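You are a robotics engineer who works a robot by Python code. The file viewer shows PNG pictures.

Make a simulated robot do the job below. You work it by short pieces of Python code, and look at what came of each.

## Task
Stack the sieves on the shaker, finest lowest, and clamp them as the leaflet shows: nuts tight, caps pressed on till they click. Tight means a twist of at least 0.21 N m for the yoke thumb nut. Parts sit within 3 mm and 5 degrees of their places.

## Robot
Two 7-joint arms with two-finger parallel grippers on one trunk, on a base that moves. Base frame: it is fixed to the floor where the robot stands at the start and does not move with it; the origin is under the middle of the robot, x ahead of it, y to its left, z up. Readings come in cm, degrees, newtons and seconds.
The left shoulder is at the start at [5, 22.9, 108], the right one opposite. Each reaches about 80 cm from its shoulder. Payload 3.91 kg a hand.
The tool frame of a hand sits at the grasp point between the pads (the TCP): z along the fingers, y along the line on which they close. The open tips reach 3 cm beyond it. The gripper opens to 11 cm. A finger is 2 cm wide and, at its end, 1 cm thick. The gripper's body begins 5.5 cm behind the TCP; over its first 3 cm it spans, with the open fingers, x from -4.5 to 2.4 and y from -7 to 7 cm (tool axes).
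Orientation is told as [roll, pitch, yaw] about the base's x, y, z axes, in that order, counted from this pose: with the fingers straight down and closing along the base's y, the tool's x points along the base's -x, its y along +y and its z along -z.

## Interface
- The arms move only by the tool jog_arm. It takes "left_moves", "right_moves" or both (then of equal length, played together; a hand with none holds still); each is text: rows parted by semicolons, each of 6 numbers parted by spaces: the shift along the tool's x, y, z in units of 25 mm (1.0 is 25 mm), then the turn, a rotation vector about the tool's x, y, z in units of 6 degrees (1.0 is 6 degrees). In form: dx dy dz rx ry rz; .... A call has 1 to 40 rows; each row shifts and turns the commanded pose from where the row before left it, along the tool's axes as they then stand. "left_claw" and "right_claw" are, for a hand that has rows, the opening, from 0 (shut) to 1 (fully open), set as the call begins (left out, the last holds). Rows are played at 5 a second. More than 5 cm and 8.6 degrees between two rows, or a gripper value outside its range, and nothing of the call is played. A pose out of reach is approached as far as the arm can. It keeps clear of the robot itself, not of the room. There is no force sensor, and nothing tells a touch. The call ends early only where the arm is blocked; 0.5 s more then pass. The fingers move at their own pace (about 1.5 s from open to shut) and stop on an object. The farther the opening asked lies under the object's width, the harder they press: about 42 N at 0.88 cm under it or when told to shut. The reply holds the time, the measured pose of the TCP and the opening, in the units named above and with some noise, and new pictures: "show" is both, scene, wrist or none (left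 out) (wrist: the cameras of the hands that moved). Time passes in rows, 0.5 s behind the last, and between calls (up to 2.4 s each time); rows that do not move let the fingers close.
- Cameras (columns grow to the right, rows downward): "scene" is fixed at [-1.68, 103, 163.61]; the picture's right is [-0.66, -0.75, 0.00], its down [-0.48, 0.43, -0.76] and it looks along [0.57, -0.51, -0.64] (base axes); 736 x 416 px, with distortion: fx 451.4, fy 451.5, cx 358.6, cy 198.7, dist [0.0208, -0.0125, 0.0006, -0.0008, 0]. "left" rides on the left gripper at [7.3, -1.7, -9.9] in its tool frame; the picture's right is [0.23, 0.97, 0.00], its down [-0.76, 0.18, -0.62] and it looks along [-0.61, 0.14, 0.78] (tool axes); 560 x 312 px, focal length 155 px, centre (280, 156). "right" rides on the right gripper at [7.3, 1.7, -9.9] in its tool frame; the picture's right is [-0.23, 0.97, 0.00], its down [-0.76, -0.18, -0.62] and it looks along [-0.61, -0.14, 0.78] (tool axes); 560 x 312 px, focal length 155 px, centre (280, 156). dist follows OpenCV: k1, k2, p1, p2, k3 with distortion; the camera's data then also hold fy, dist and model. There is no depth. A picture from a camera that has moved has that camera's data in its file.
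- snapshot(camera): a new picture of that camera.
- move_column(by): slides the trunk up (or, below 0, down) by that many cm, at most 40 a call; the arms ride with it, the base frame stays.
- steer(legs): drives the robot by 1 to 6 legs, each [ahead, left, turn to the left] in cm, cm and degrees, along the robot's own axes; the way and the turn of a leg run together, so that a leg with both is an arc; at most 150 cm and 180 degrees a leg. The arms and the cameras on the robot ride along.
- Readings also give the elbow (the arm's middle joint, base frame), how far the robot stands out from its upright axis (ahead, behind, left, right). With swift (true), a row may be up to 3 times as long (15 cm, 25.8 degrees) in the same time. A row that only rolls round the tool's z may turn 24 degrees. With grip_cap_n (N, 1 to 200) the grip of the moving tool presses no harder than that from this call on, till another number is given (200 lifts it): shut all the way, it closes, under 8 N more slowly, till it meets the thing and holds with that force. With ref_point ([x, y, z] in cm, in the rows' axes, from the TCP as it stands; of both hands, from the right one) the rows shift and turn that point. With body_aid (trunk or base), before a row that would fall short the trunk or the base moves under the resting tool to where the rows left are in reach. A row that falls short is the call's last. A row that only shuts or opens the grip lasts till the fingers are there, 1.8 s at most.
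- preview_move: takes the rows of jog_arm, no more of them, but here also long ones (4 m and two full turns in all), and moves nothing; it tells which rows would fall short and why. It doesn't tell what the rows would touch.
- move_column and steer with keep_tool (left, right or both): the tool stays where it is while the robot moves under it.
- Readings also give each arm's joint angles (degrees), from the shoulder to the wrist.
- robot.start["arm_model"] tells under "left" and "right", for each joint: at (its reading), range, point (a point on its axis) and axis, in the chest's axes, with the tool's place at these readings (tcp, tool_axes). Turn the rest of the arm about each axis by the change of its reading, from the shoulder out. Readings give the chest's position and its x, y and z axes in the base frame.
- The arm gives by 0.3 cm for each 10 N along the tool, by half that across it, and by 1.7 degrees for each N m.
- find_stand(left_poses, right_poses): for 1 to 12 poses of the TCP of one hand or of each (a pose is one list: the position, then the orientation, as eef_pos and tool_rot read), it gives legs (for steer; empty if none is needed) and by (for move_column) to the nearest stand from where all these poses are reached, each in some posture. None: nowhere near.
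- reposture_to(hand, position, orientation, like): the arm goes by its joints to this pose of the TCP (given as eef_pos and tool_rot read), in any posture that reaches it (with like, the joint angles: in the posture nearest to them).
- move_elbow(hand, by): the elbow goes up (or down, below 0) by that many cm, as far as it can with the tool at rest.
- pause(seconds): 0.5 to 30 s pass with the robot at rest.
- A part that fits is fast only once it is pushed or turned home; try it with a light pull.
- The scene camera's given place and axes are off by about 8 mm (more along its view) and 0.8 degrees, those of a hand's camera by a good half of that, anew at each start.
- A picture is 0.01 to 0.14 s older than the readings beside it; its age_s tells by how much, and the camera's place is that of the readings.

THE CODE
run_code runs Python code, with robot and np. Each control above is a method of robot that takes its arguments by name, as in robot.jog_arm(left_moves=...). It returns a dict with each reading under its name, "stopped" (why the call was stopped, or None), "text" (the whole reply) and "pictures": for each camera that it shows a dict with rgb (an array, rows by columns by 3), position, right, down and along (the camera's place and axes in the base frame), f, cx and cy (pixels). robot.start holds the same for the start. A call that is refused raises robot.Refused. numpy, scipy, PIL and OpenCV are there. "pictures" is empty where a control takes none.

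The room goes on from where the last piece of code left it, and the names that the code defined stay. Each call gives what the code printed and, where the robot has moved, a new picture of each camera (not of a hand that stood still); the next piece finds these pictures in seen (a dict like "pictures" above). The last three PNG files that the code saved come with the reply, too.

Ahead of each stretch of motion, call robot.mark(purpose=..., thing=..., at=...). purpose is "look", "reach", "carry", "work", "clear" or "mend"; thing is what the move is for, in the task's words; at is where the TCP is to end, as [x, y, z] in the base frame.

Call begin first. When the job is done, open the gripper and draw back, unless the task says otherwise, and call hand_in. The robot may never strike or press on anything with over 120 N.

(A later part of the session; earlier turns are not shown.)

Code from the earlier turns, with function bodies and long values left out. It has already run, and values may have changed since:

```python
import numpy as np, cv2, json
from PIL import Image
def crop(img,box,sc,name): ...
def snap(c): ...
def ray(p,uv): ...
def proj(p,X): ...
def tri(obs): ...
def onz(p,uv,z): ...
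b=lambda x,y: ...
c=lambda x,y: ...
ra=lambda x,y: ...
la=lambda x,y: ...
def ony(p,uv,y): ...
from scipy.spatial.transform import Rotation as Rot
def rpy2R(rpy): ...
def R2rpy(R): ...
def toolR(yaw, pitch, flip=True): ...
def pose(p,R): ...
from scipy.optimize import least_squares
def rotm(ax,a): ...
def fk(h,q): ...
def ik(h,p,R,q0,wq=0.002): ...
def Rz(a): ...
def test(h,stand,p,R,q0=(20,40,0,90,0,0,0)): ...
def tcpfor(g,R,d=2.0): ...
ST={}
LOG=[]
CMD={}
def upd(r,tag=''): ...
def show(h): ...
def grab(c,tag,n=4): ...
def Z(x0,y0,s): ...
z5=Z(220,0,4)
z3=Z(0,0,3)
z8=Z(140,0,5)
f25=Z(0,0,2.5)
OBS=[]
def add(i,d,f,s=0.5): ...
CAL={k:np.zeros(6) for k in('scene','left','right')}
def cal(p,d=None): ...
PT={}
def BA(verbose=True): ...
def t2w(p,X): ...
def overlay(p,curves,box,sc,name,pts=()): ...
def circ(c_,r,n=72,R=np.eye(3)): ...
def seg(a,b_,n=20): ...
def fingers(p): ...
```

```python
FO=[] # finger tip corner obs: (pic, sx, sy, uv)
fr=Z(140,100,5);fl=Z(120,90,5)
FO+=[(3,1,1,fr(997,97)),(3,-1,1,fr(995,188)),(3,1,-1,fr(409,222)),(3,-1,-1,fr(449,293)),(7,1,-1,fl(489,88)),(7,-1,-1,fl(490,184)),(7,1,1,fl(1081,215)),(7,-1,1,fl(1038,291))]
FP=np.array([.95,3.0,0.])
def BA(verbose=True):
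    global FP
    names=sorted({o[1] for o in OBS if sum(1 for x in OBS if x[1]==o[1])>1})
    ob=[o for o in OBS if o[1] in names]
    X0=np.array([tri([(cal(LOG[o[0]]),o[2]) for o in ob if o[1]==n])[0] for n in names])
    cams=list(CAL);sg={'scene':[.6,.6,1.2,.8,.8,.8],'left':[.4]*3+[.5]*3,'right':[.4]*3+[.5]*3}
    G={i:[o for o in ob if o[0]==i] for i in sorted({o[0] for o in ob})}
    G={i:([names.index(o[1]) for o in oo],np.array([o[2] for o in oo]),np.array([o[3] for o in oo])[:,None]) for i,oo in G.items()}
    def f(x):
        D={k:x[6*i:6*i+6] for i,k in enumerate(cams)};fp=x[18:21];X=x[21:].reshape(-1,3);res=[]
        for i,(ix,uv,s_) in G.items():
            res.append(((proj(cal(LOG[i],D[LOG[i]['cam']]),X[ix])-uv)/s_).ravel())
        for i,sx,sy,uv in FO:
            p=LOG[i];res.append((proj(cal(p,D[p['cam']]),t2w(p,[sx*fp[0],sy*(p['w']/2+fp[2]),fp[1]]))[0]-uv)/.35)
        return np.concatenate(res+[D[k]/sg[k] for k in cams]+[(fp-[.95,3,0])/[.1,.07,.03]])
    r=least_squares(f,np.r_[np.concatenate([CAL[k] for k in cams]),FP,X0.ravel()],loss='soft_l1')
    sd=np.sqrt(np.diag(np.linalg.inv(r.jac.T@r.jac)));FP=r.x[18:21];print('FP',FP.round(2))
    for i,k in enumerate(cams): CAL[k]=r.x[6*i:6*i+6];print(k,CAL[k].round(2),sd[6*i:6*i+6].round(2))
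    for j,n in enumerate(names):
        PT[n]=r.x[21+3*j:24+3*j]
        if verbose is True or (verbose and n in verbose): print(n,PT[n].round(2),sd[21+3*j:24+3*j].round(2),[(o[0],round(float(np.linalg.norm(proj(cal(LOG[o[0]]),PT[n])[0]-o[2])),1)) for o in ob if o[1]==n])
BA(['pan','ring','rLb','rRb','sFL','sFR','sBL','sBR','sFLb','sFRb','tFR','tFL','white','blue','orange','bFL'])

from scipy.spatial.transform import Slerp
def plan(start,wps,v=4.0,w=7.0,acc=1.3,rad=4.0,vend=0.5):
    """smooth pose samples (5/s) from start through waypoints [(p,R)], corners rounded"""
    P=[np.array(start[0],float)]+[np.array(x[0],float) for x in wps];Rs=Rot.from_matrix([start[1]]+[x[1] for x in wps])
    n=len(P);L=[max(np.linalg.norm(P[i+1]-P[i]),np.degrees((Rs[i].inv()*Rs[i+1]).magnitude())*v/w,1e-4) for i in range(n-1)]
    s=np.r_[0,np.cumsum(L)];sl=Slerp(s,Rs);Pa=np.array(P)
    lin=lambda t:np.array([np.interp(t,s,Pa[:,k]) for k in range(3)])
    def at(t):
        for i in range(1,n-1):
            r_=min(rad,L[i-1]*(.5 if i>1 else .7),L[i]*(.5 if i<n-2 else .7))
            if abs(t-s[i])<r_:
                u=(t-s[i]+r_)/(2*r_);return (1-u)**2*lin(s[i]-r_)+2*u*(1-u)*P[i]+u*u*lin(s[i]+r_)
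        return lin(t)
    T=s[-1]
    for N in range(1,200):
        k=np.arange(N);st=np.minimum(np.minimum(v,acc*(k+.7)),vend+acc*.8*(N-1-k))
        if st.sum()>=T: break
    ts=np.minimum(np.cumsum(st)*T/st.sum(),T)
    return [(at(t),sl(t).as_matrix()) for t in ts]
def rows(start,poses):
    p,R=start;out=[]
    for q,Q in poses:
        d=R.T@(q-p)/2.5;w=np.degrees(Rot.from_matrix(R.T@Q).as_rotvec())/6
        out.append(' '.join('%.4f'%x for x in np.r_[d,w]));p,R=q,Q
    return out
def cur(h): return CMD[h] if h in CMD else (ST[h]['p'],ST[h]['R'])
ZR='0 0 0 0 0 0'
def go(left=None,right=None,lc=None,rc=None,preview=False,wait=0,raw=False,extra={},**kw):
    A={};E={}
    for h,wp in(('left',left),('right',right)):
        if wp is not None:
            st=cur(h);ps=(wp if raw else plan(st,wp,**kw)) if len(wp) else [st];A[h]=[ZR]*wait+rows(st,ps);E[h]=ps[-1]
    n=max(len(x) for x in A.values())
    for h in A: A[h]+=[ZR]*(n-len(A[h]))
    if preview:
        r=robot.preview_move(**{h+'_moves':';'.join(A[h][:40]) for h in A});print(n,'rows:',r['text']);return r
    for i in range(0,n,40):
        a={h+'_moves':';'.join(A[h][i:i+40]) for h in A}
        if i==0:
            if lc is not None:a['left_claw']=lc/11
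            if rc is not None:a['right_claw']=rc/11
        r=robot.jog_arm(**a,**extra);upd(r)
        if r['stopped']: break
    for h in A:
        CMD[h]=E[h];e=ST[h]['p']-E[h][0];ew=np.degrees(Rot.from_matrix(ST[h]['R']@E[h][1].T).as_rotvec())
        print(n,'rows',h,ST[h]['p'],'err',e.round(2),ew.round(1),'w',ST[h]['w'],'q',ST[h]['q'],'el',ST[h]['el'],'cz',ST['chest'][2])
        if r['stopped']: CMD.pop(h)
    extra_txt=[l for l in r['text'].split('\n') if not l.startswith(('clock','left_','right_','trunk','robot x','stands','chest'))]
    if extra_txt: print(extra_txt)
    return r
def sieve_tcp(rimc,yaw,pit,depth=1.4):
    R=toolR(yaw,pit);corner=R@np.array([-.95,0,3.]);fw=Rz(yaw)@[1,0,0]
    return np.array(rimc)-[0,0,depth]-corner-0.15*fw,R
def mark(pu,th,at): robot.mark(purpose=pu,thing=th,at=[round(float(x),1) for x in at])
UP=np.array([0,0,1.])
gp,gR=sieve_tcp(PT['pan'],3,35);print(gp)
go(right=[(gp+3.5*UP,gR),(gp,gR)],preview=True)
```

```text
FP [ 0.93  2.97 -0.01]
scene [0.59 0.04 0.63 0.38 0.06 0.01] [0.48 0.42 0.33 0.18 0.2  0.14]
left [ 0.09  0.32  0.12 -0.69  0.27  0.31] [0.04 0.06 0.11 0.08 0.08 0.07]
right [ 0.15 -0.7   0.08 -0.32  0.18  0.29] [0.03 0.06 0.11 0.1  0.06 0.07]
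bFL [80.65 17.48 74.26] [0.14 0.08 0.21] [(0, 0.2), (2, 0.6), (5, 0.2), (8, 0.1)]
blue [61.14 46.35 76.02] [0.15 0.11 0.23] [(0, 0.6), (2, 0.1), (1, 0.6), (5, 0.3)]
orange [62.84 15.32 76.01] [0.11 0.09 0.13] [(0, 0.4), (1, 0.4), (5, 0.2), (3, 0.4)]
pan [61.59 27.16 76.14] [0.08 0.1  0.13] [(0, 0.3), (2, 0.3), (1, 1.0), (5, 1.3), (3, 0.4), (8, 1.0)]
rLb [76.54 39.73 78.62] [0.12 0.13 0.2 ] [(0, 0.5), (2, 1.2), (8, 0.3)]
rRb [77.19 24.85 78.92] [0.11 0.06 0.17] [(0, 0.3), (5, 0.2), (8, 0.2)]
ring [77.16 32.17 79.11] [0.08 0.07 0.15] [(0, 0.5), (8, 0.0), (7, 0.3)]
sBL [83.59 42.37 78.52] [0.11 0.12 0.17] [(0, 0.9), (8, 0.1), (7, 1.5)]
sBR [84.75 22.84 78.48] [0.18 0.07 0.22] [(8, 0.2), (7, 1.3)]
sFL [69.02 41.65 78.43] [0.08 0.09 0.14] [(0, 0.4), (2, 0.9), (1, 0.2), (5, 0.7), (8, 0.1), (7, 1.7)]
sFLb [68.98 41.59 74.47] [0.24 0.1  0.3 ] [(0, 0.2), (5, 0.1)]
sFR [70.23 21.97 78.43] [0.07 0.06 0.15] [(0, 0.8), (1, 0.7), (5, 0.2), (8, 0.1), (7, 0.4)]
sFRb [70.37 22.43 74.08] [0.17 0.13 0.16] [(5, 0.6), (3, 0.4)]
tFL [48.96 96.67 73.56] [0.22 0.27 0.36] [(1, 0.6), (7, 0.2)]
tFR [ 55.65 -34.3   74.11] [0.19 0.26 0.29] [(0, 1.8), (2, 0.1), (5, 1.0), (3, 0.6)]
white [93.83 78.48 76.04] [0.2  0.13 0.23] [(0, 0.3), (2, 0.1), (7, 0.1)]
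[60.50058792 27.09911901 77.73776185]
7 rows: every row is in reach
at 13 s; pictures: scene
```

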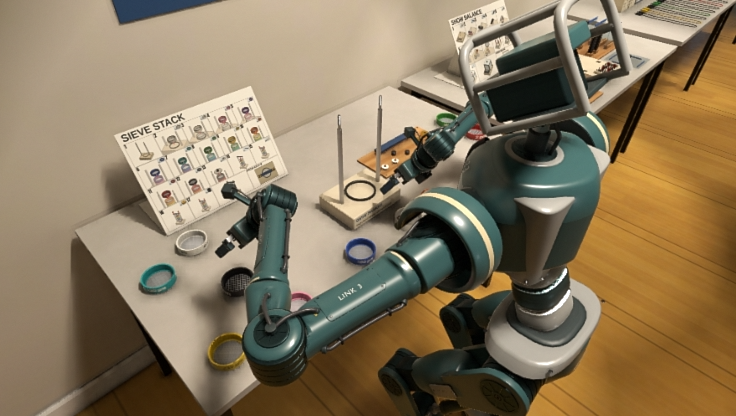

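```python
wp,wR=sieve_tcp(PT['white'],17,40)
go(left=[(wp+4*UP,wR),(wp,wR)],preview=True)
mark('reach','pan, and white sieve with the other hand',gp+3*UP)
go(right=[(gp+3*UP,gR)],left=[(wp+4*UP,wR)],lc=10,rc=10)
pR=grab('right','pan_hover');pL=grab('left','white_hover')
overlay(pR,[circ(PT['pan'],4.0),circ(PT['ring'],4.5)],(140,0,420,210),5,'a.png')
overlay(pL,[circ(PT['white'],4.0)],(140,0,420,210),5,'b.png');
```

```text
11 rows: every row is in reach
10 rows left [92.57 78.19 81.56] err [0.03 0.1  0.01] [0.2 0.3 0.1] w 9.98 q [  62.4   40.6  -58.6   55.9   47.   -52.7 -149.6] el [50.9, 76.3, 98.1] cz 108.32
10 rows right [60.45 27.14 80.84] err [-0.05  0.04  0.1 ] [ 0.1  0.1 -0. ] w 9.99 q [  73.    29.3 -104.3  136.2   30.5  -97.6  -70.9] el [59.86, -1.56, 99.46] cz 108.32
["left joints allow a turn about the tool's z of: [30.0, -360.0]", "right joints allow a turn about the tool's z of: [250.0, -150.0]"]
pic 10 right pan_hover
pic 11 left white_hover
at 16 s; pictures: scene, right, left, a.png, b.png
```

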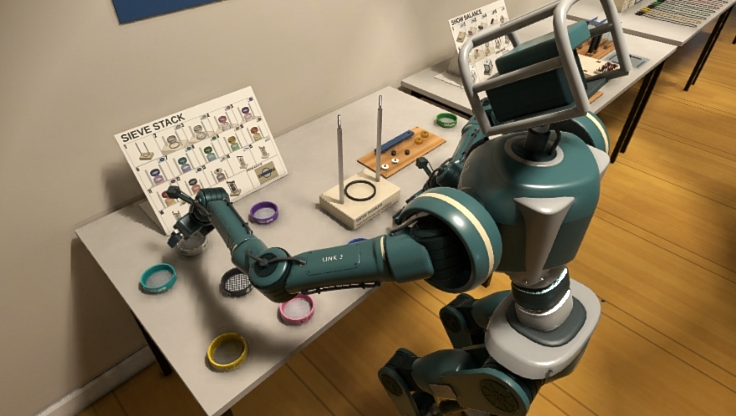

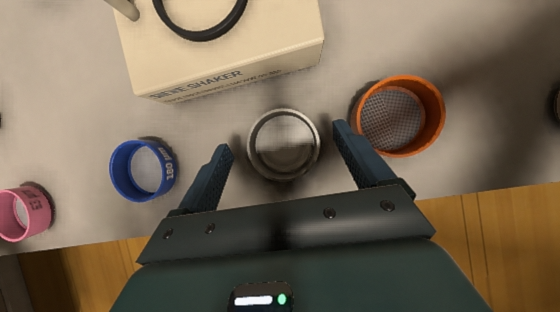

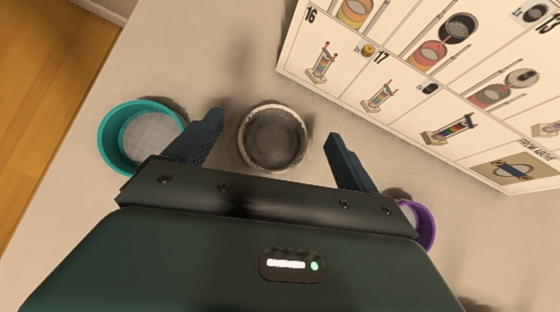

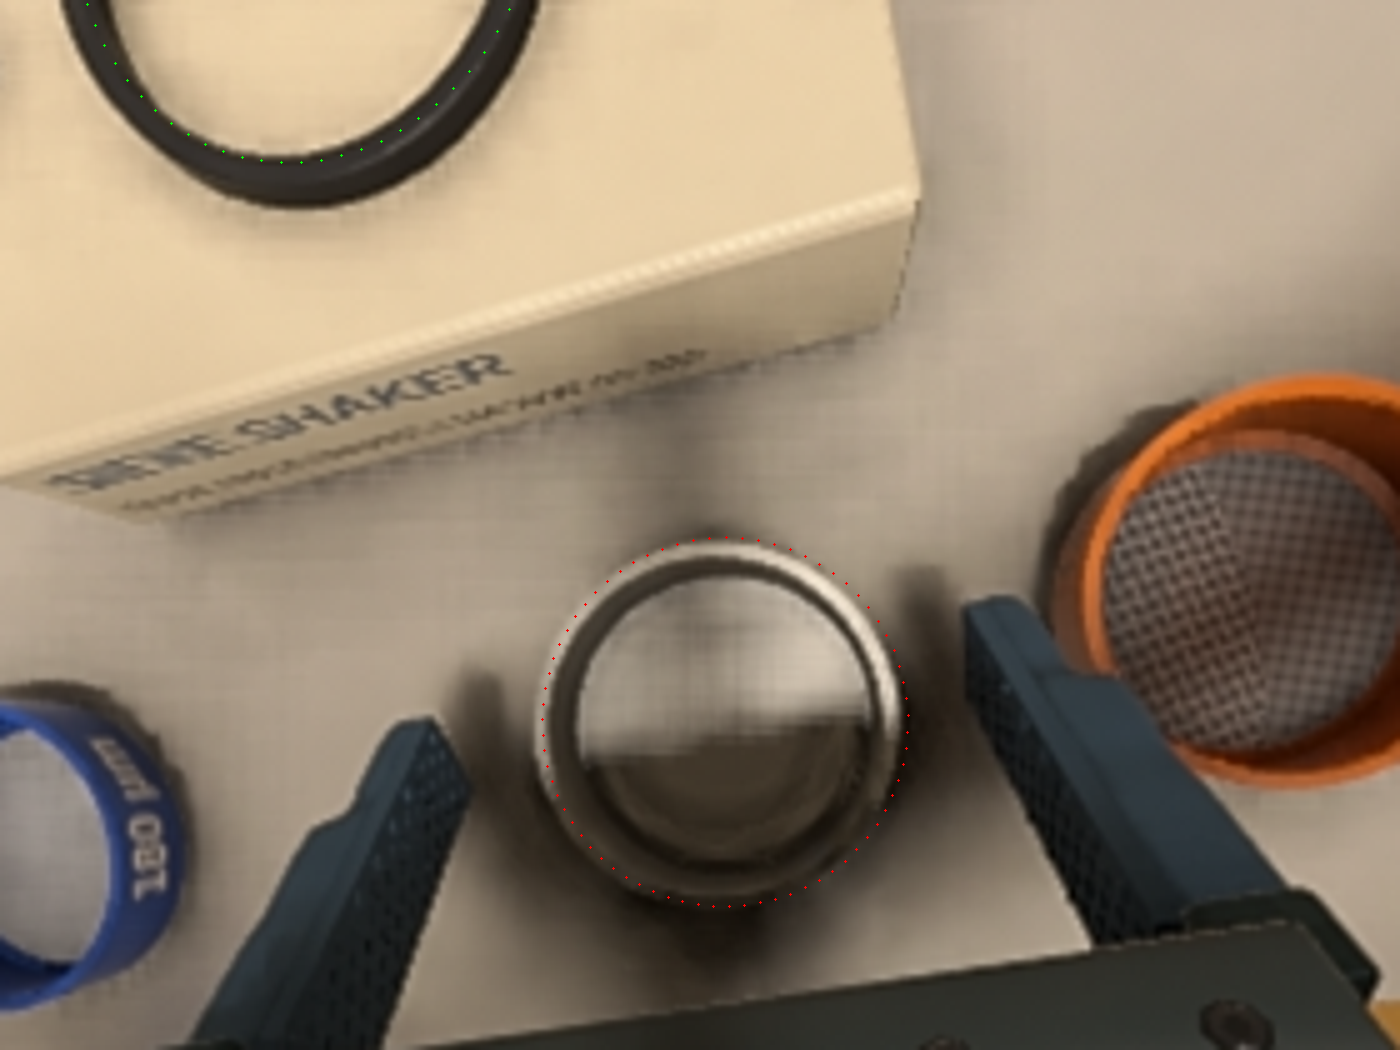

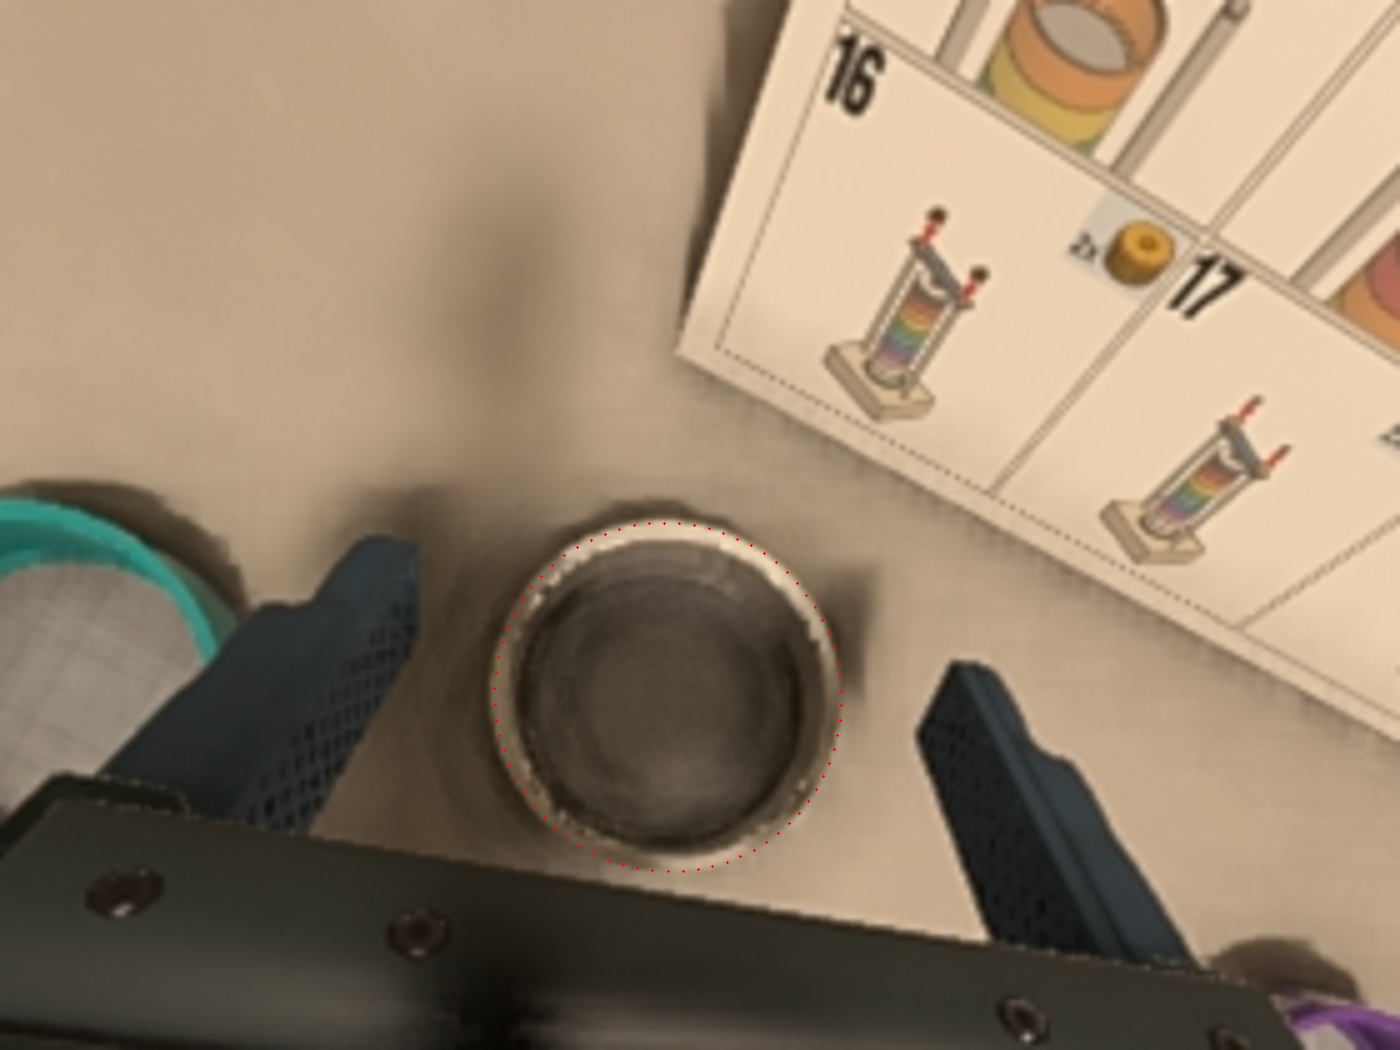

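```python
from scipy.ndimage import map_coordinates, gaussian_filter1d
def gmask(p,uv):
    """True where the pixel is not covered by the gripper (hand cameras)"""
    u,v=uv.T;H_,W_=p['rgb'].shape[:2];ok=(u>2)&(u<W_-3)&(v>2)&(v<H_-3)
    if p['cam']=='scene': return ok
    if 'mask' not in p:
        m=np.zeros((H_,W_),np.uint8);pc=cal(p);w=p['w']/2
        boxes=[((-1,1),(s*w,s*(w+1.05)),(-5.5,3.02)) for s in(-1,1)]+[((-1.05,1.05),(s*w,s*(w+1.6)),(-5.5,0.4)) for s in(-1,1)]+[((-4,2.35),(-5.6,5.6),(-7,-5.3))]
        for bx in boxes:
            C=np.array([[x,y,z] for x in bx[0] for y in bx[1] for z in bx[2]])
            cv2.fillConvexPoly(m,cv2.convexHull(proj(pc,t2w(p,C)).round().astype(np.int32)),1)
        m[215:]=1;p['mask']=cv2.dilate(m,np.ones((3,3),np.uint8))
    ok[ok]&=p['mask'][v[ok].round().astype(int),u[ok].round().astype(int)]==0
    return ok
def find_edges(p,uv,nrm,rng=3.,chan=None,pol=0,thr=6):
    img=p['rgb'].astype(float);t=np.arange(-rng-1,rng+1.01,.25)
    U=uv[:,None,:]+t[None,:,None]*nrm[:,None,:]
    pr=np.stack([map_coordinates(img[...,k],[U[...,1],U[...,0]],order=3,mode='nearest') for k in range(3)],-1)
    if chan is not None: pr=chan(pr)[...,None]
    g=gaussian_filter1d(pr,2,axis=1,order=1)*4
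    m=np.linalg.norm(g,axis=2)/np.sqrt(g.shape[2]) if pol==0 else pol*g.mean(2)
    m=m[:,4:-4];t=t[4:-4];j=m.argmax(1);ok=(j>0)&(j<len(t)-1);j=np.clip(j,1,len(t)-2);i=np.arange(len(j))
    a,b_,c_=m[i,j-1],m[i,j],m[i,j+1];off=t[j]+.25*.5*(a-c_)/np.minimum(a-2*b_+c_,-1e-6)
    return uv+np.clip(off,-rng,rng)[:,None]*nrm,ok&(b_>thr)
def normals(uv):
    tg=np.roll(uv,-1,0)-np.roll(uv,1,0);n=np.stack([tg[:,1],-tg[:,0]],1);n/=np.linalg.norm(n,axis=1)[:,None]
    return n*np.sign(np.sum(n*(uv-uv.mean(0))))
def ring_sil(pc,x,n=72):
    cx,cy,z,ri,ro,h=x;a=np.linspace(0,2*np.pi,n,endpoint=False);e=np.stack([np.cos(a),np.sin(a),0*a],1);out=[]
    for r_,sg in((ro,1),(ri,-1)):
        P=np.array([cx,cy,z])+r_*e;face=((pc['position']-P)*e).sum(1)*sg>0
        P[:,2]+=np.where(face,0,h);out.append(P)
    return out
def fit_ring(pics,x0,fixz=None):
    x=np.array(x0,float)
    for it,rng in enumerate((5,2.5,1.5)):
        D=[]
        for i in pics:
            p=LOG[i];pc=cal(p)
            for k,P in enumerate(ring_sil(pc,x)):
                uv=proj(pc,P);n=normals(uv);e,ok=find_edges(p,uv,n,rng,pol=1 if k==0 else -1,thr=25);ok&=gmask(p,uv);D.append((pc,k,e,n,ok))
        def f(y):
            r=[((proj(pc,ring_sil(pc,y)[k])-e)*n).sum(1)[ok] for pc,k,e,n,ok in D]
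            return np.concatenate(r+([] if fixz is None else [(y[2:]-fixz)*200]))
        r=least_squares(f,x,loss='soft_l1',f_scale=.3);x=r.x
    return x,np.median(abs(r.fun)),len(r.fun)
x,e_,n_=fit_ring([8,10],[77,32.2,78.5,4.2,4.8,.6]);print('right',x.round(2),e_,n_);RING=x
x,e_,n_=fit_ring([5,7],RING);print('left',x.round(2),e_,n_)
x,e_,n_=fit_ring([5,7,8,10,0],RING);print('all',x.round(2),e_,n_);RING=x
for i in (0,2,5,7,8,10): print(i,fit_ring([i],RING,RING[2:])[0].round(2))
crop(LOG[11]['rgb'],(270,0,560,200),5,'a.png')
overlay(LOG[8],ring_sil(cal(LOG[8]),RING),(180,30,290,130),10,'b.png');
```

```text
right [77.05 32.41 78.45  4.17  4.73  0.59] 0.1405938134464501 200
left [76.98 32.31 78.72  4.22  4.67  0.66] 0.10301421794608885 153
all [76.93 32.29 78.73  4.13  4.69  0.54] 0.1797353323488528 489
0 [76.96 32.29 78.73  4.13  4.69  0.54]
2 [77.23 32.31 78.73  4.13  4.69  0.54]
5 [76.99 32.28 78.73  4.13  4.69  0.54]
7 [77.05 32.25 78.73  4.13  4.69  0.54]
8 [76.94 32.29 78.73  4.12  4.68  0.54]
10 [76.82 32.31 78.73  4.13  4.69  0.54]
at 16 s; pictures: a.png, b.png
```

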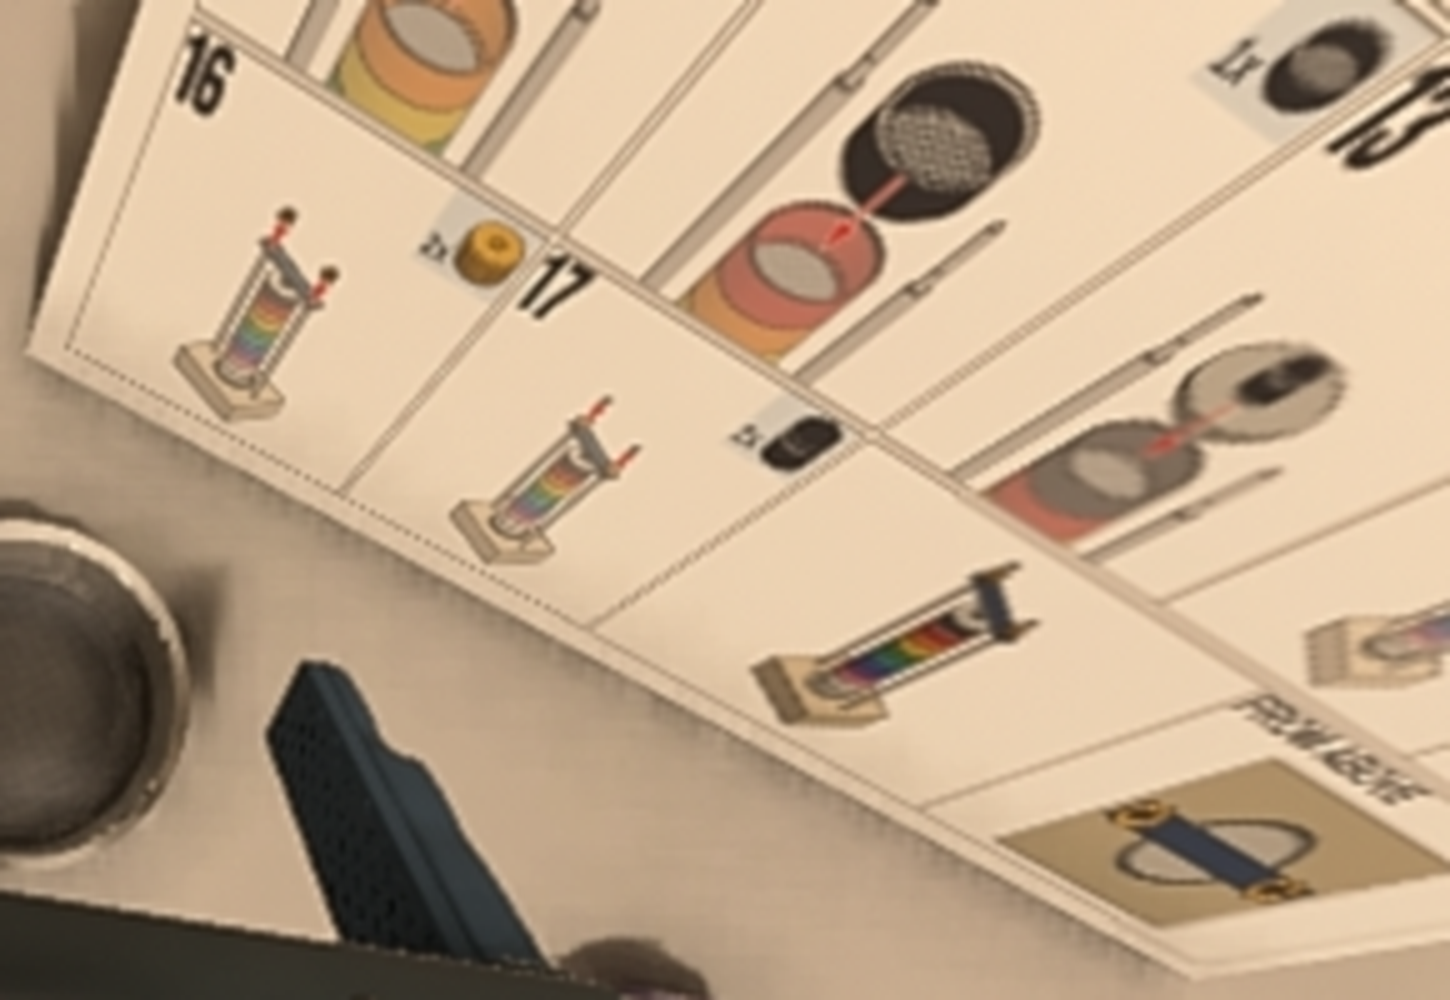

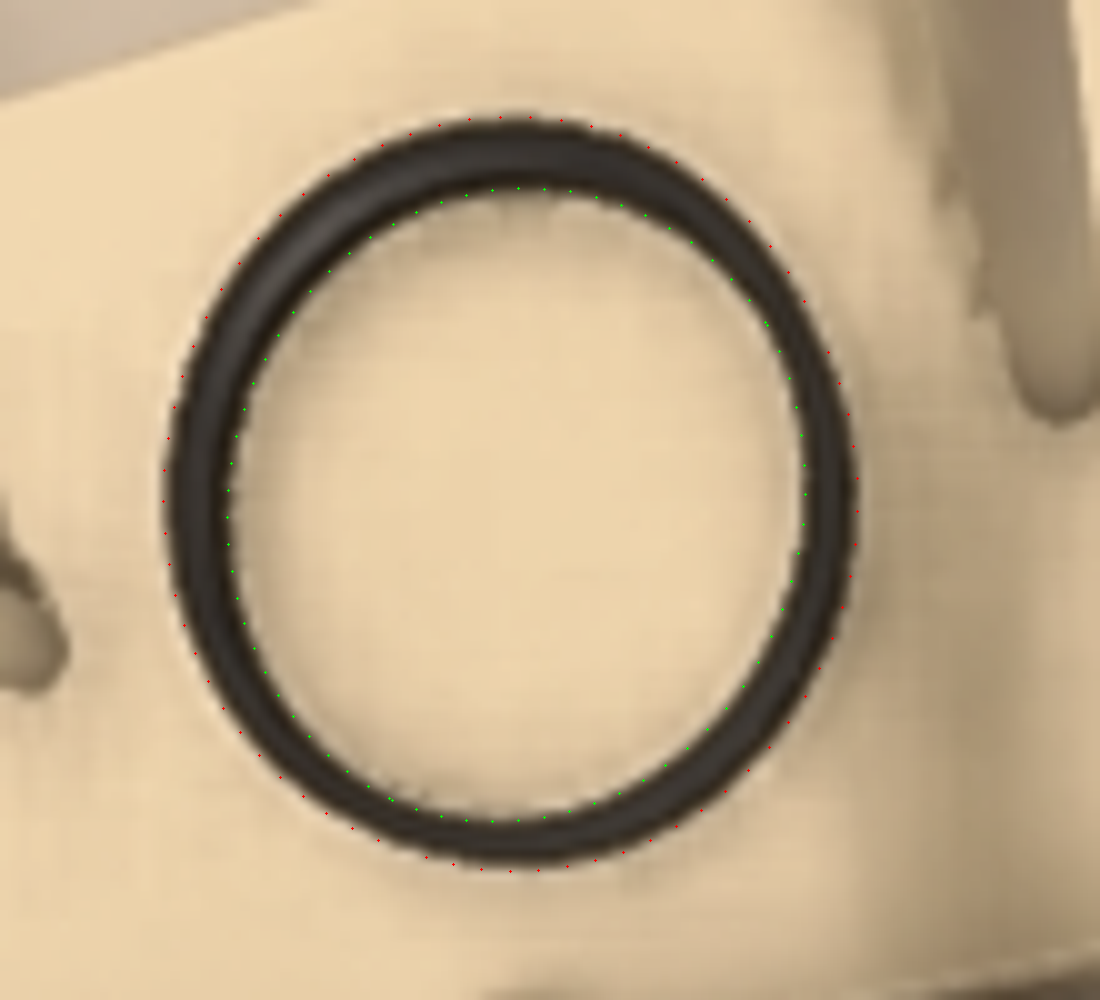

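```python
def fit_circ(pics,c0,radii,free='xy',R=np.eye(3),rngs=(3,2,1.5),thr=4,sel=None,chan=None,pol=0,n=90):
    c_=np.array(c0,float);rad=np.array(radii,float)
    def un(y):
        cc=c_.copy();rr=rad.copy();k=0
        for ch in free:
            if ch in'xyz': cc=cc+R[:,'xyz'.index(ch)]*y[k];k+=1
            if ch=='r': rr=rr+y[k:k+len(rr)];k+=len(rr)
        return cc,rr
    y=np.zeros(sum(len(rad) if ch=='r' else 1 for ch in free))
    for rng in rngs:
        D=[];cc,rr=un(y)
        for p in pics:
            pc=cal(p)
            for k,r_ in enumerate(rr):
                P=circ(cc,r_,n,R);uv=proj(pc,P);nn=normals(uv);e,ok=find_edges(p,uv,nn,rng,thr=thr,chan=chan,pol=pol if np.isscalar(pol) else pol[k]);ok&=gmask(p,uv)
                if sel is not None: ok&=sel(P-cc,k)
                D.append((pc,k,e,nn,ok))
        def f(y):
            cc,rr=un(y);return np.concatenate([((proj(pc,circ(cc,rr[k],n,R))-e)*nn).sum(1)[ok] for pc,k,e,nn,ok in D])
        r=least_squares(f,y,loss='cauchy',f_scale=.3);y=r.x
    cc,rr=un(y);print('fit',cc.round(2),rr.round(3),'med',np.median(abs(r.fun)).round(2),'n',len(r.fun))
    return cc,rr,np.vstack([e[ok] for pc,k,e,nn,ok in D if pc['tag']==pics[-1]['tag']])
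def zoomfit(p,cc,rr,pts,name,R=np.eye(3),half=55,sc=8):
    u,v=proj(cal(p),cc)[0].astype(int);H_,W_=p['rgb'].shape[:2]
    return overlay(p,[circ(cc,r_,90,R) for r_ in rr],(max(u-half,0),max(v-half,0),min(u+half,W_),min(v+half,H_)),sc,name,pts)
cp,rr,pts=fit_circ([LOG[10]],PT['pan'],[4.0,3.6],'xyr');zoomfit(LOG[10],cp,rr,pts,'a.png')
cw,rr,pts=fit_circ([LOG[11]],PT['white'],[4.0,3.6],'xyr');zoomfit(LOG[11],cw,rr,pts,'b.png');
```

```text
fit [61.53 27.36 76.14] [3.995 3.701] med 0.12 n 153
fit [93.83 78.53 76.04] [4.033 3.619] med 0.17 n 166
at 16 s; pictures: a.png, b.png
```

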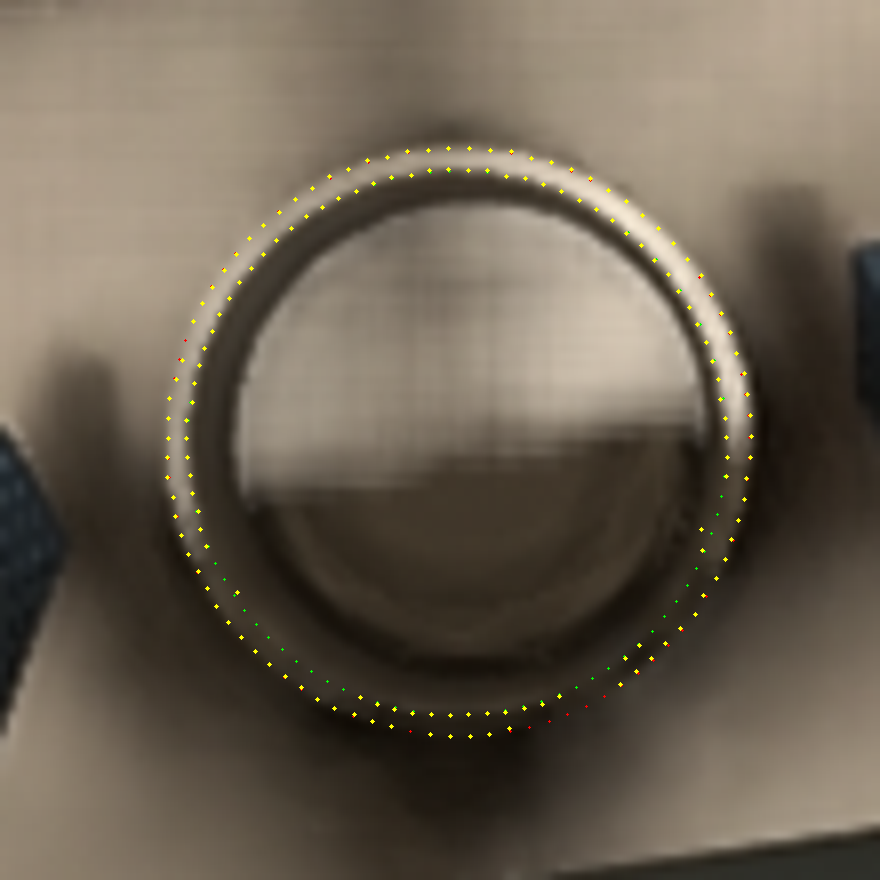

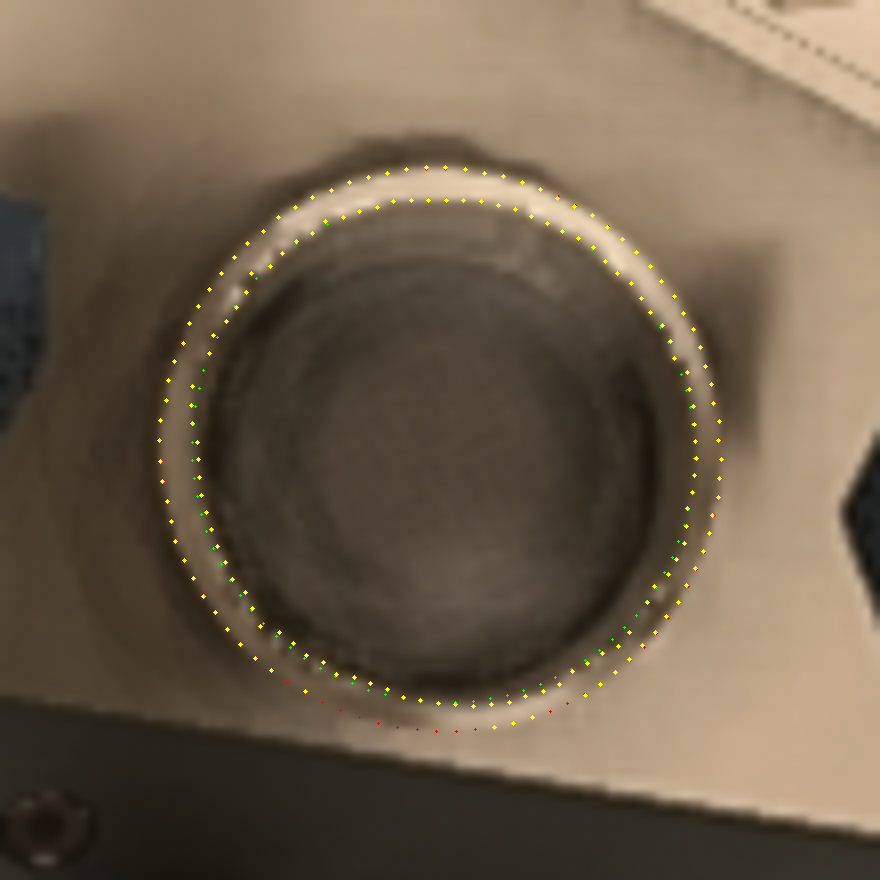

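```python
gp,gR=sieve_tcp(cp,3,35);wp,wR=sieve_tcp(cw,17,40)
mark('reach','pan, and white sieve with the other hand',gp)
go(right=[(gp,gR)],left=[(wp,wR)],v=2.0)
go(right=[],left=[],lc=0,rc=0,extra=dict(grip_cap_n=20))
pR=grab('right','pan_grip');pL=grab('left','white_grip')
cp2,rr,pts=fit_circ([pR],cp,[4.0,3.7],'xyz');zoomfit(pR,cp2,rr,pts,'a.png',half=70,sc=6)
cw2,rr,pts=fit_circ([pL],cw,[4.0],'xyz');zoomfit(pL,cw2,rr,pts,'b.png',half=70,sc=6);
```

```text
4 rows left [92.62 78.14 77.52] err [ 0.08  0.   -0.03] [0.  0.1 0.3] w 9.98 q [  59.6   38.3  -59.1   51.4   46.   -47.5 -149.7] el [51.15, 75.16, 96.44] cz 108.32
4 rows right [60.45 27.41 77.87] err [0.01 0.11 0.13] [ 0.2  0.1 -0.1] w 9.99 q [  70.    28.6 -107.8  132.9   25.5  -95.   -70.1] el [59.29, -1.23, 98.19] cz 108.32
["left joints allow a turn about the tool's z of: [30.0, -360.0]", "right joints allow a turn about the tool's z of: [240.0, -150.0]"]
1 rows left [92.62 78.13 77.51] err [ 0.08 -0.01 -0.04] [0.  0.1 0.3] w 7.82 q [  59.6   38.3  -59.1   51.5   46.   -47.5 -149.7] el [51.15, 75.16, 96.44] cz 108.32
1 rows right [60.44 27.42 77.85] err [0.   0.12 0.11] [0.2 0.1 0. ] w 7.95 q [  70.    28.6 -107.8  132.9   25.4  -95.   -70.1] el [59.29, -1.23, 98.19] cz 108.32
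["left joints allow a turn about the tool's z of: [30.0, -360.0]", "right joints allow a turn about the tool's z of: [240.0, -150.0]"]
pic 12 right pan_grip
pic 13 left white_grip
fit [61.63 27.4  76.09] [4.  3.7] med 0.12 n 143
fit [93.78 78.5  76.2 ] [4.] med 0.08 n 50
at 18 s; pictures: scene, right, left, a.png, b.png
```

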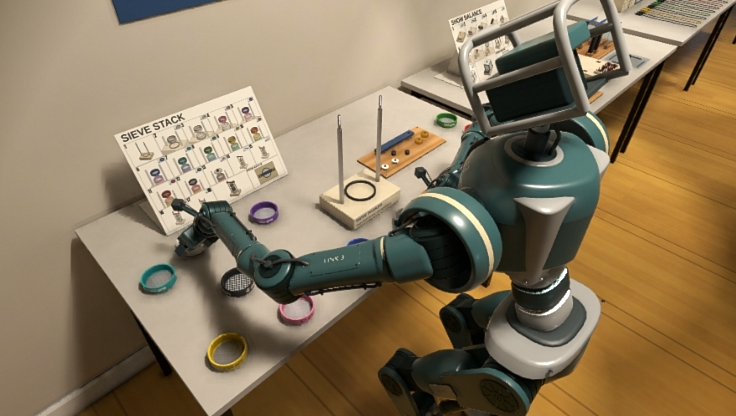

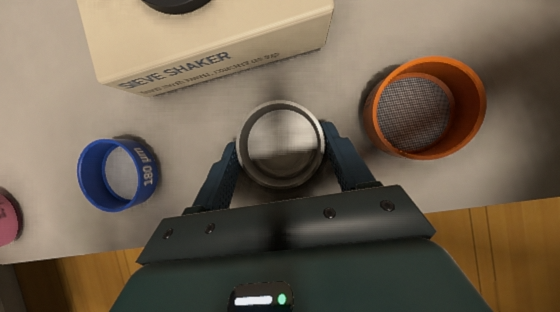

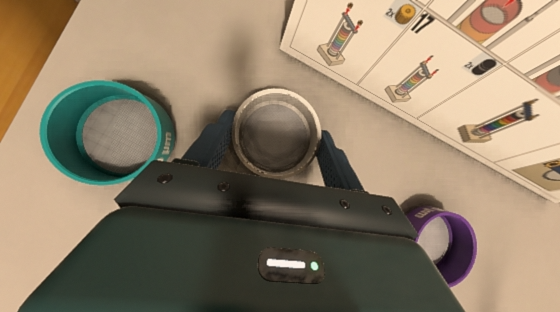

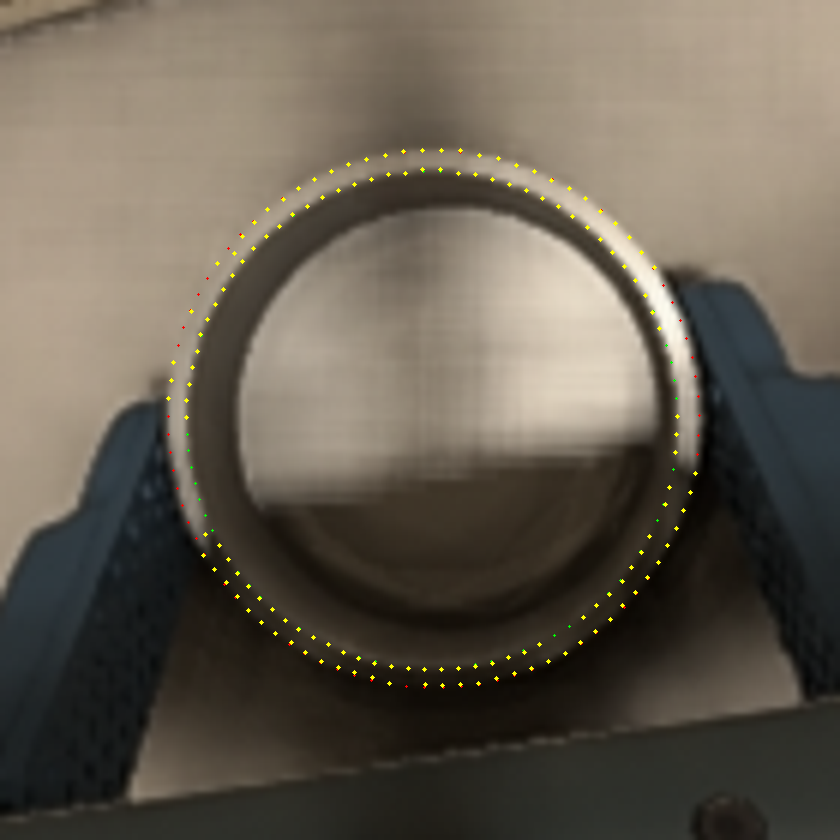

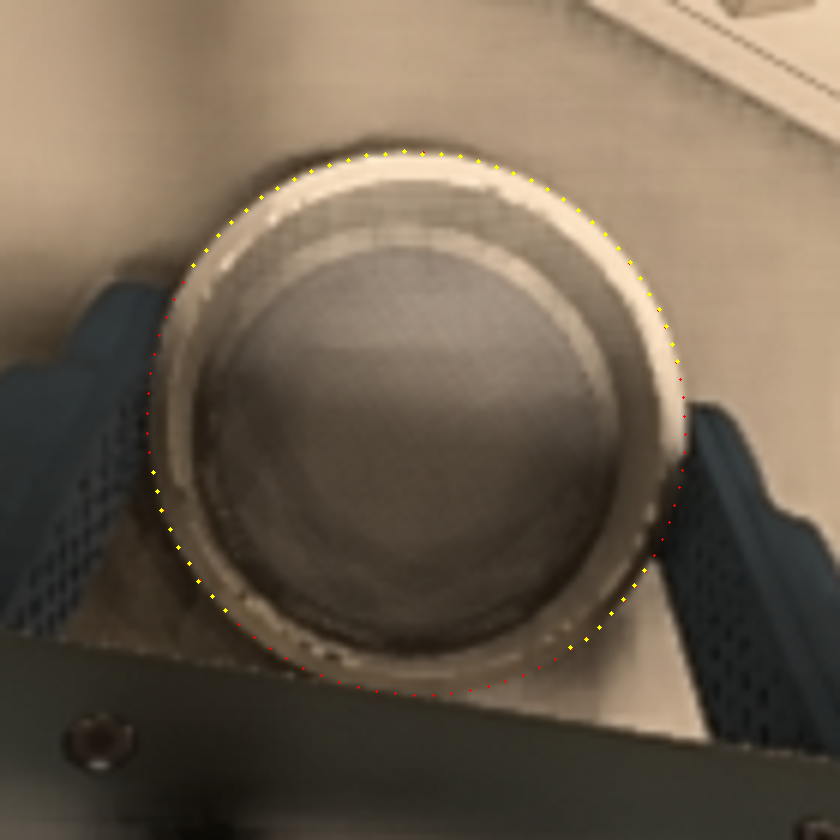

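```python
HOLD={}
def sethold(h,c_):
    s=ST[h];HOLD[h]=dict(o=s['R'].T@(np.array(c_)-s['p']),Rs=s['R'].T.copy(),Rc=CMD[h][1].copy())
def yaw_of(R): return np.degrees(np.arctan2(R[0,1],-R[1,1]))
def held_pose(h,c_,yaw):
    H=HOLD[h];R=Rz(yaw-yaw_of(H['Rc']))@H['Rc'];return np.array(c_)-R@H['o'],R
def held_now(h):
    s=ST[h];return s['p']+s['R']@HOLD[h]['o'],s['R']@HOLD[h]['Rs']
sethold('right',cp2);sethold('left',cw2);print(yaw_of(CMD['right'][1]),yaw_of(CMD['left'][1]),HOLD['right']['o'],HOLD['left']['o'])
AX=np.array([76.97,32.32,0]);FW=Rz(3)@np.array([1.,0,0]);LF=Rz(3)@np.array([0,1.,0])
rw=[held_pose('right',cp2+7*UP,3),held_pose('right',AX-8*FW+83.1*UP,3),held_pose('right',AX+82.2*UP,3)]
lw=[held_pose('left',cw2+7*UP,17),held_pose('left',[72,56,86],5)]
go(right=rw,left=lw,preview=True)
mark('carry','pan into the ring on the shaker',rw[-1][0])
go(right=rw,left=lw,rad=3.5)
pR=grab('right','pan_over');pL=grab('left','white_wait')
c_,R_=held_now('right');print(c_)
cc,rr,pts=fit_circ([pR],c_,[4.0,3.7],'xyz')
overlay(pR,[circ(cc,4.0)]+ring_sil(cal(pR),RING),(180,60,390,215),6,'a.png');
```

```text
2.999999999999995 17.0 [-0.03113207  0.09051194  2.1281951 ] [ 0.09151487 -0.00806568  1.78302683]
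13 rows: every row is in reach
13 rows left [70.85 55.84 87.4 ] err [ 0.06 -0.05  0.09] [-0.2  0.1  0.3] w 7.82 q [  53.1   53.9  -62.4  129.4   34.3  -85.7 -111.3] el [44.4, 81.06, 97.31] cz 108.44
13 rows right [75.82 32.43 84.08] err [0.05 0.08 0.12] [0.2 0.1 0. ] w 7.95 q [ 79.2  22.3 -94.2 105.8  43.  -82.6 -91.3] el [61.58, 1.98, 102.6] cz 108.44
["left joints allow a turn about the tool's z of: [70.0, -250.0]", "right joints allow a turn about the tool's z of: [270.0, -110.0]"]
pic 14 right pan_over
pic 15 left white_wait
[77.01495488 32.40734466 82.31649622]
fit [76.86 32.58 82.3 ] [4.  3.7] med 0.13 n 139
at 21 s; pictures: scene, right, left, a.png
```

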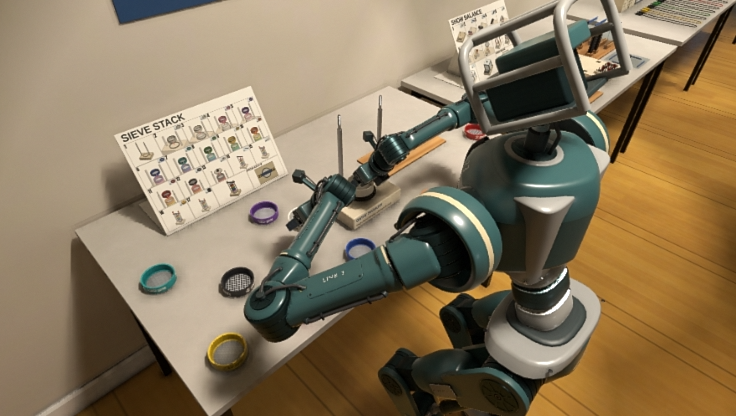

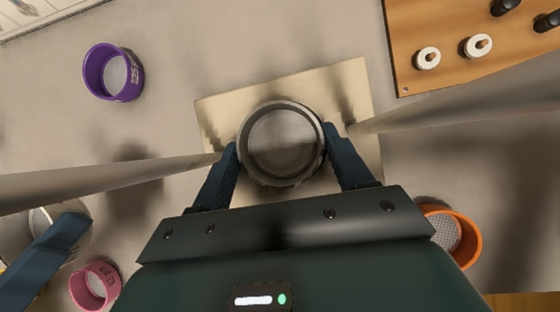

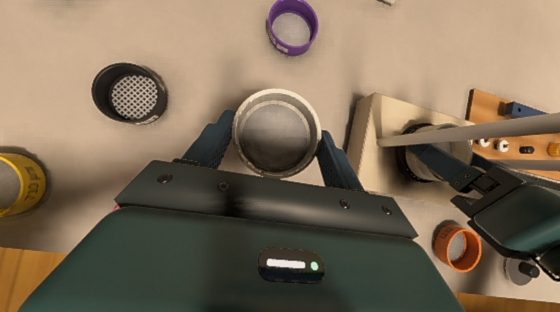

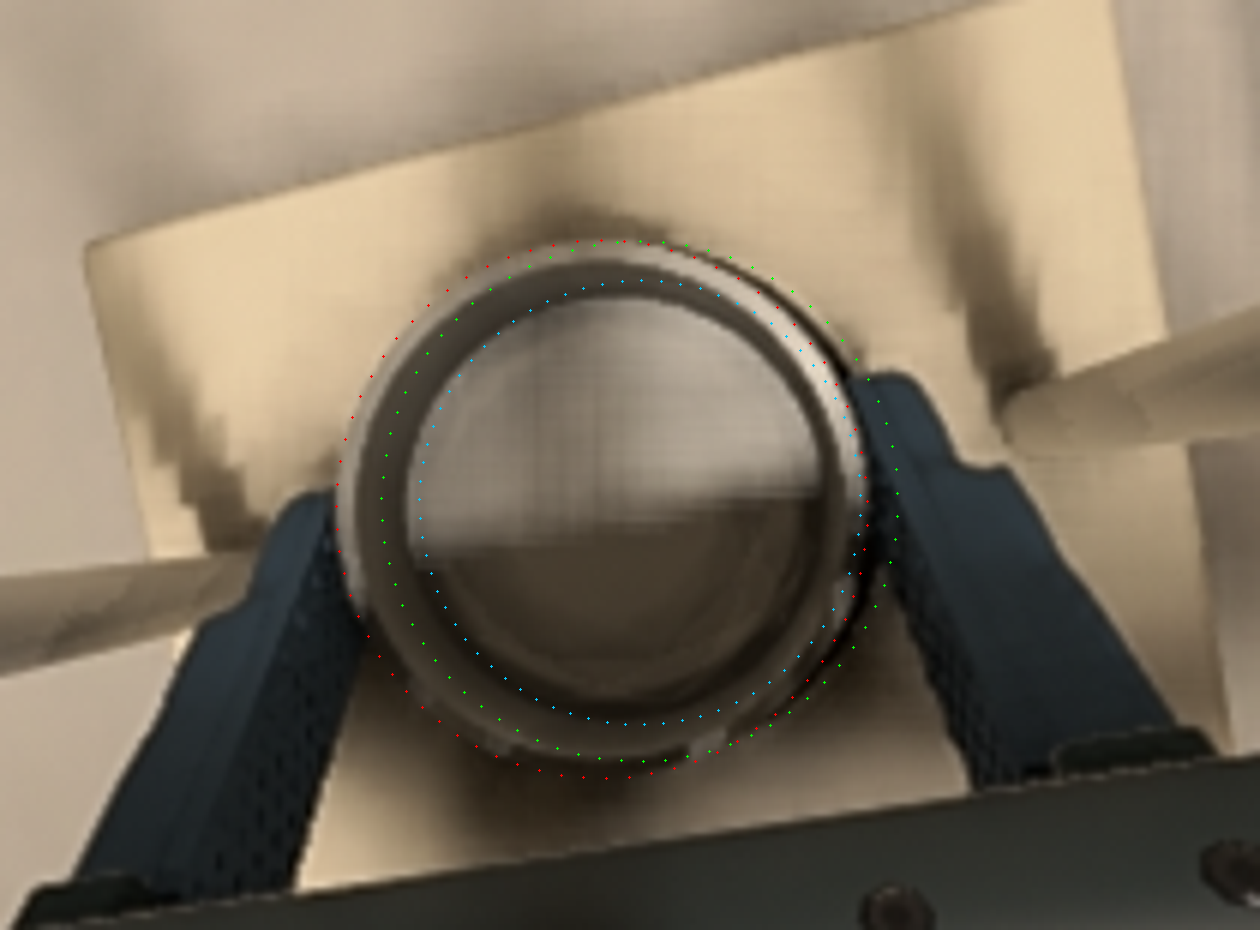

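```python
for i,p in enumerate(LOG):
    if p['cam']=='scene':continue
    Rc=np.stack([p['right'],p['down'],p['along']],1)
    M=p['tR'].T@Rc
    print(i,p['cam'],p['tag'],(p['tR'].T@(p['position']-p['tp'])).round(2),Rot.from_matrix(M).as_euler('xyz',degrees=True).round(2))
for i in range(3):
    q=snap('right');print(q['position'],q['along'],q['age_s'])
print(ST['r']['text'])
a=LOG[12]['rgb'][90:200,225:340].astype(float);b_=LOG[14]['rgb'][90:200,225:340].astype(float)
crop(np.hstack([a,b_]).astype(np.uint8),(0,0,230,110),6,'a.png')
```

```text
1 left start [ 7.3  -1.66 -9.88] [-38.61  -0.14  76.9 ]
2 right start [ 7.31  1.82 -9.93] [-38.58  -0.14 103.19]
3 right ready0 [ 7.29  1.57 -9.85] [-38.3   -0.   103.13]
5 left ready0 [ 7.41 -1.86 -9.96] [-3.853e+01 -7.000e-02  7.694e+01]
7 left stand [ 7.45 -1.68 -9.84] [-3.863e+01 -1.000e-02  7.676e+01]
8 right stand [  7.3    1.65 -10.03] [-38.57   0.2  103.23]
10 right pan_hover [ 7.25  1.58 -9.87] [-3.858e+01 -6.000e-02  1.032e+02]
11 left white_hover [ 7.35 -1.74 -9.82] [-3.858e+01  7.000e-02  7.680e+01]
12 right pan_grip [ 7.23  1.75 -9.77] [-3.8470e+01  6.0000e-02  1.0317e+02]
13 left white_grip [ 7.32 -1.7  -9.99] [-38.6    0.16  76.94]
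14 right pan_over [ 7.11  1.57 -9.81] [-3.8530e+01  2.0000e-02  1.0313e+02]
15 left white_wait [ 7.44 -1.91 -9.96] [-38.63   0.12  76.8 ]
[76.12 30.84 96.19] [-0.0576  0.1413 -0.9883] 0.029
[76.12 30.84 96.19] [-0.0576  0.1413 -0.9883] 0.029
[76.12 30.84 96.19] [-0.0576  0.1413 -0.9883] 0.029
clock: 21.4
left_eef_pos: [70.85, 55.84, 87.4]
left_tool_rot: [0.2, 39.9, -174.6]
left_width: 7.82
left_joint angles: [53.1, 53.9, -62.4, 129.4, 34.3, -85.7, -111.3]
left_elbow: [44.4, 81.06, 97.31]
right_eef_pos: [75.82, 32.43, 84.08]
right_tool_rot: [-0.2, 34.9, -177.1]
right_width: 7.95
right_joint angles: [79.2, 22.3, -94.2, 105.8, 43.0, -82.6, -91.3]
right_elbow: [61.58, 1.98, 102.6]
left joints allow a turn about the tool's z of: [70.0, -250.0]
right joints allow a turn about the tool's z of: [270.0, -110.0]
trunk travel left (down, up): [-30.3, 20.0]
robot x, y, heading: [26.15, 33.31, 3.2]
stands out: [52.2, 29.5, 53.6, 38.3]
chest position: [26.05, 32.95, 108.44]
chest axes: [[0.9984, 0.0563, -0.0001], [-0.0563, 0.9984, 0.0], [0.0001, 0.0, 1.0]]
at 21 s; pictures: a.png
```

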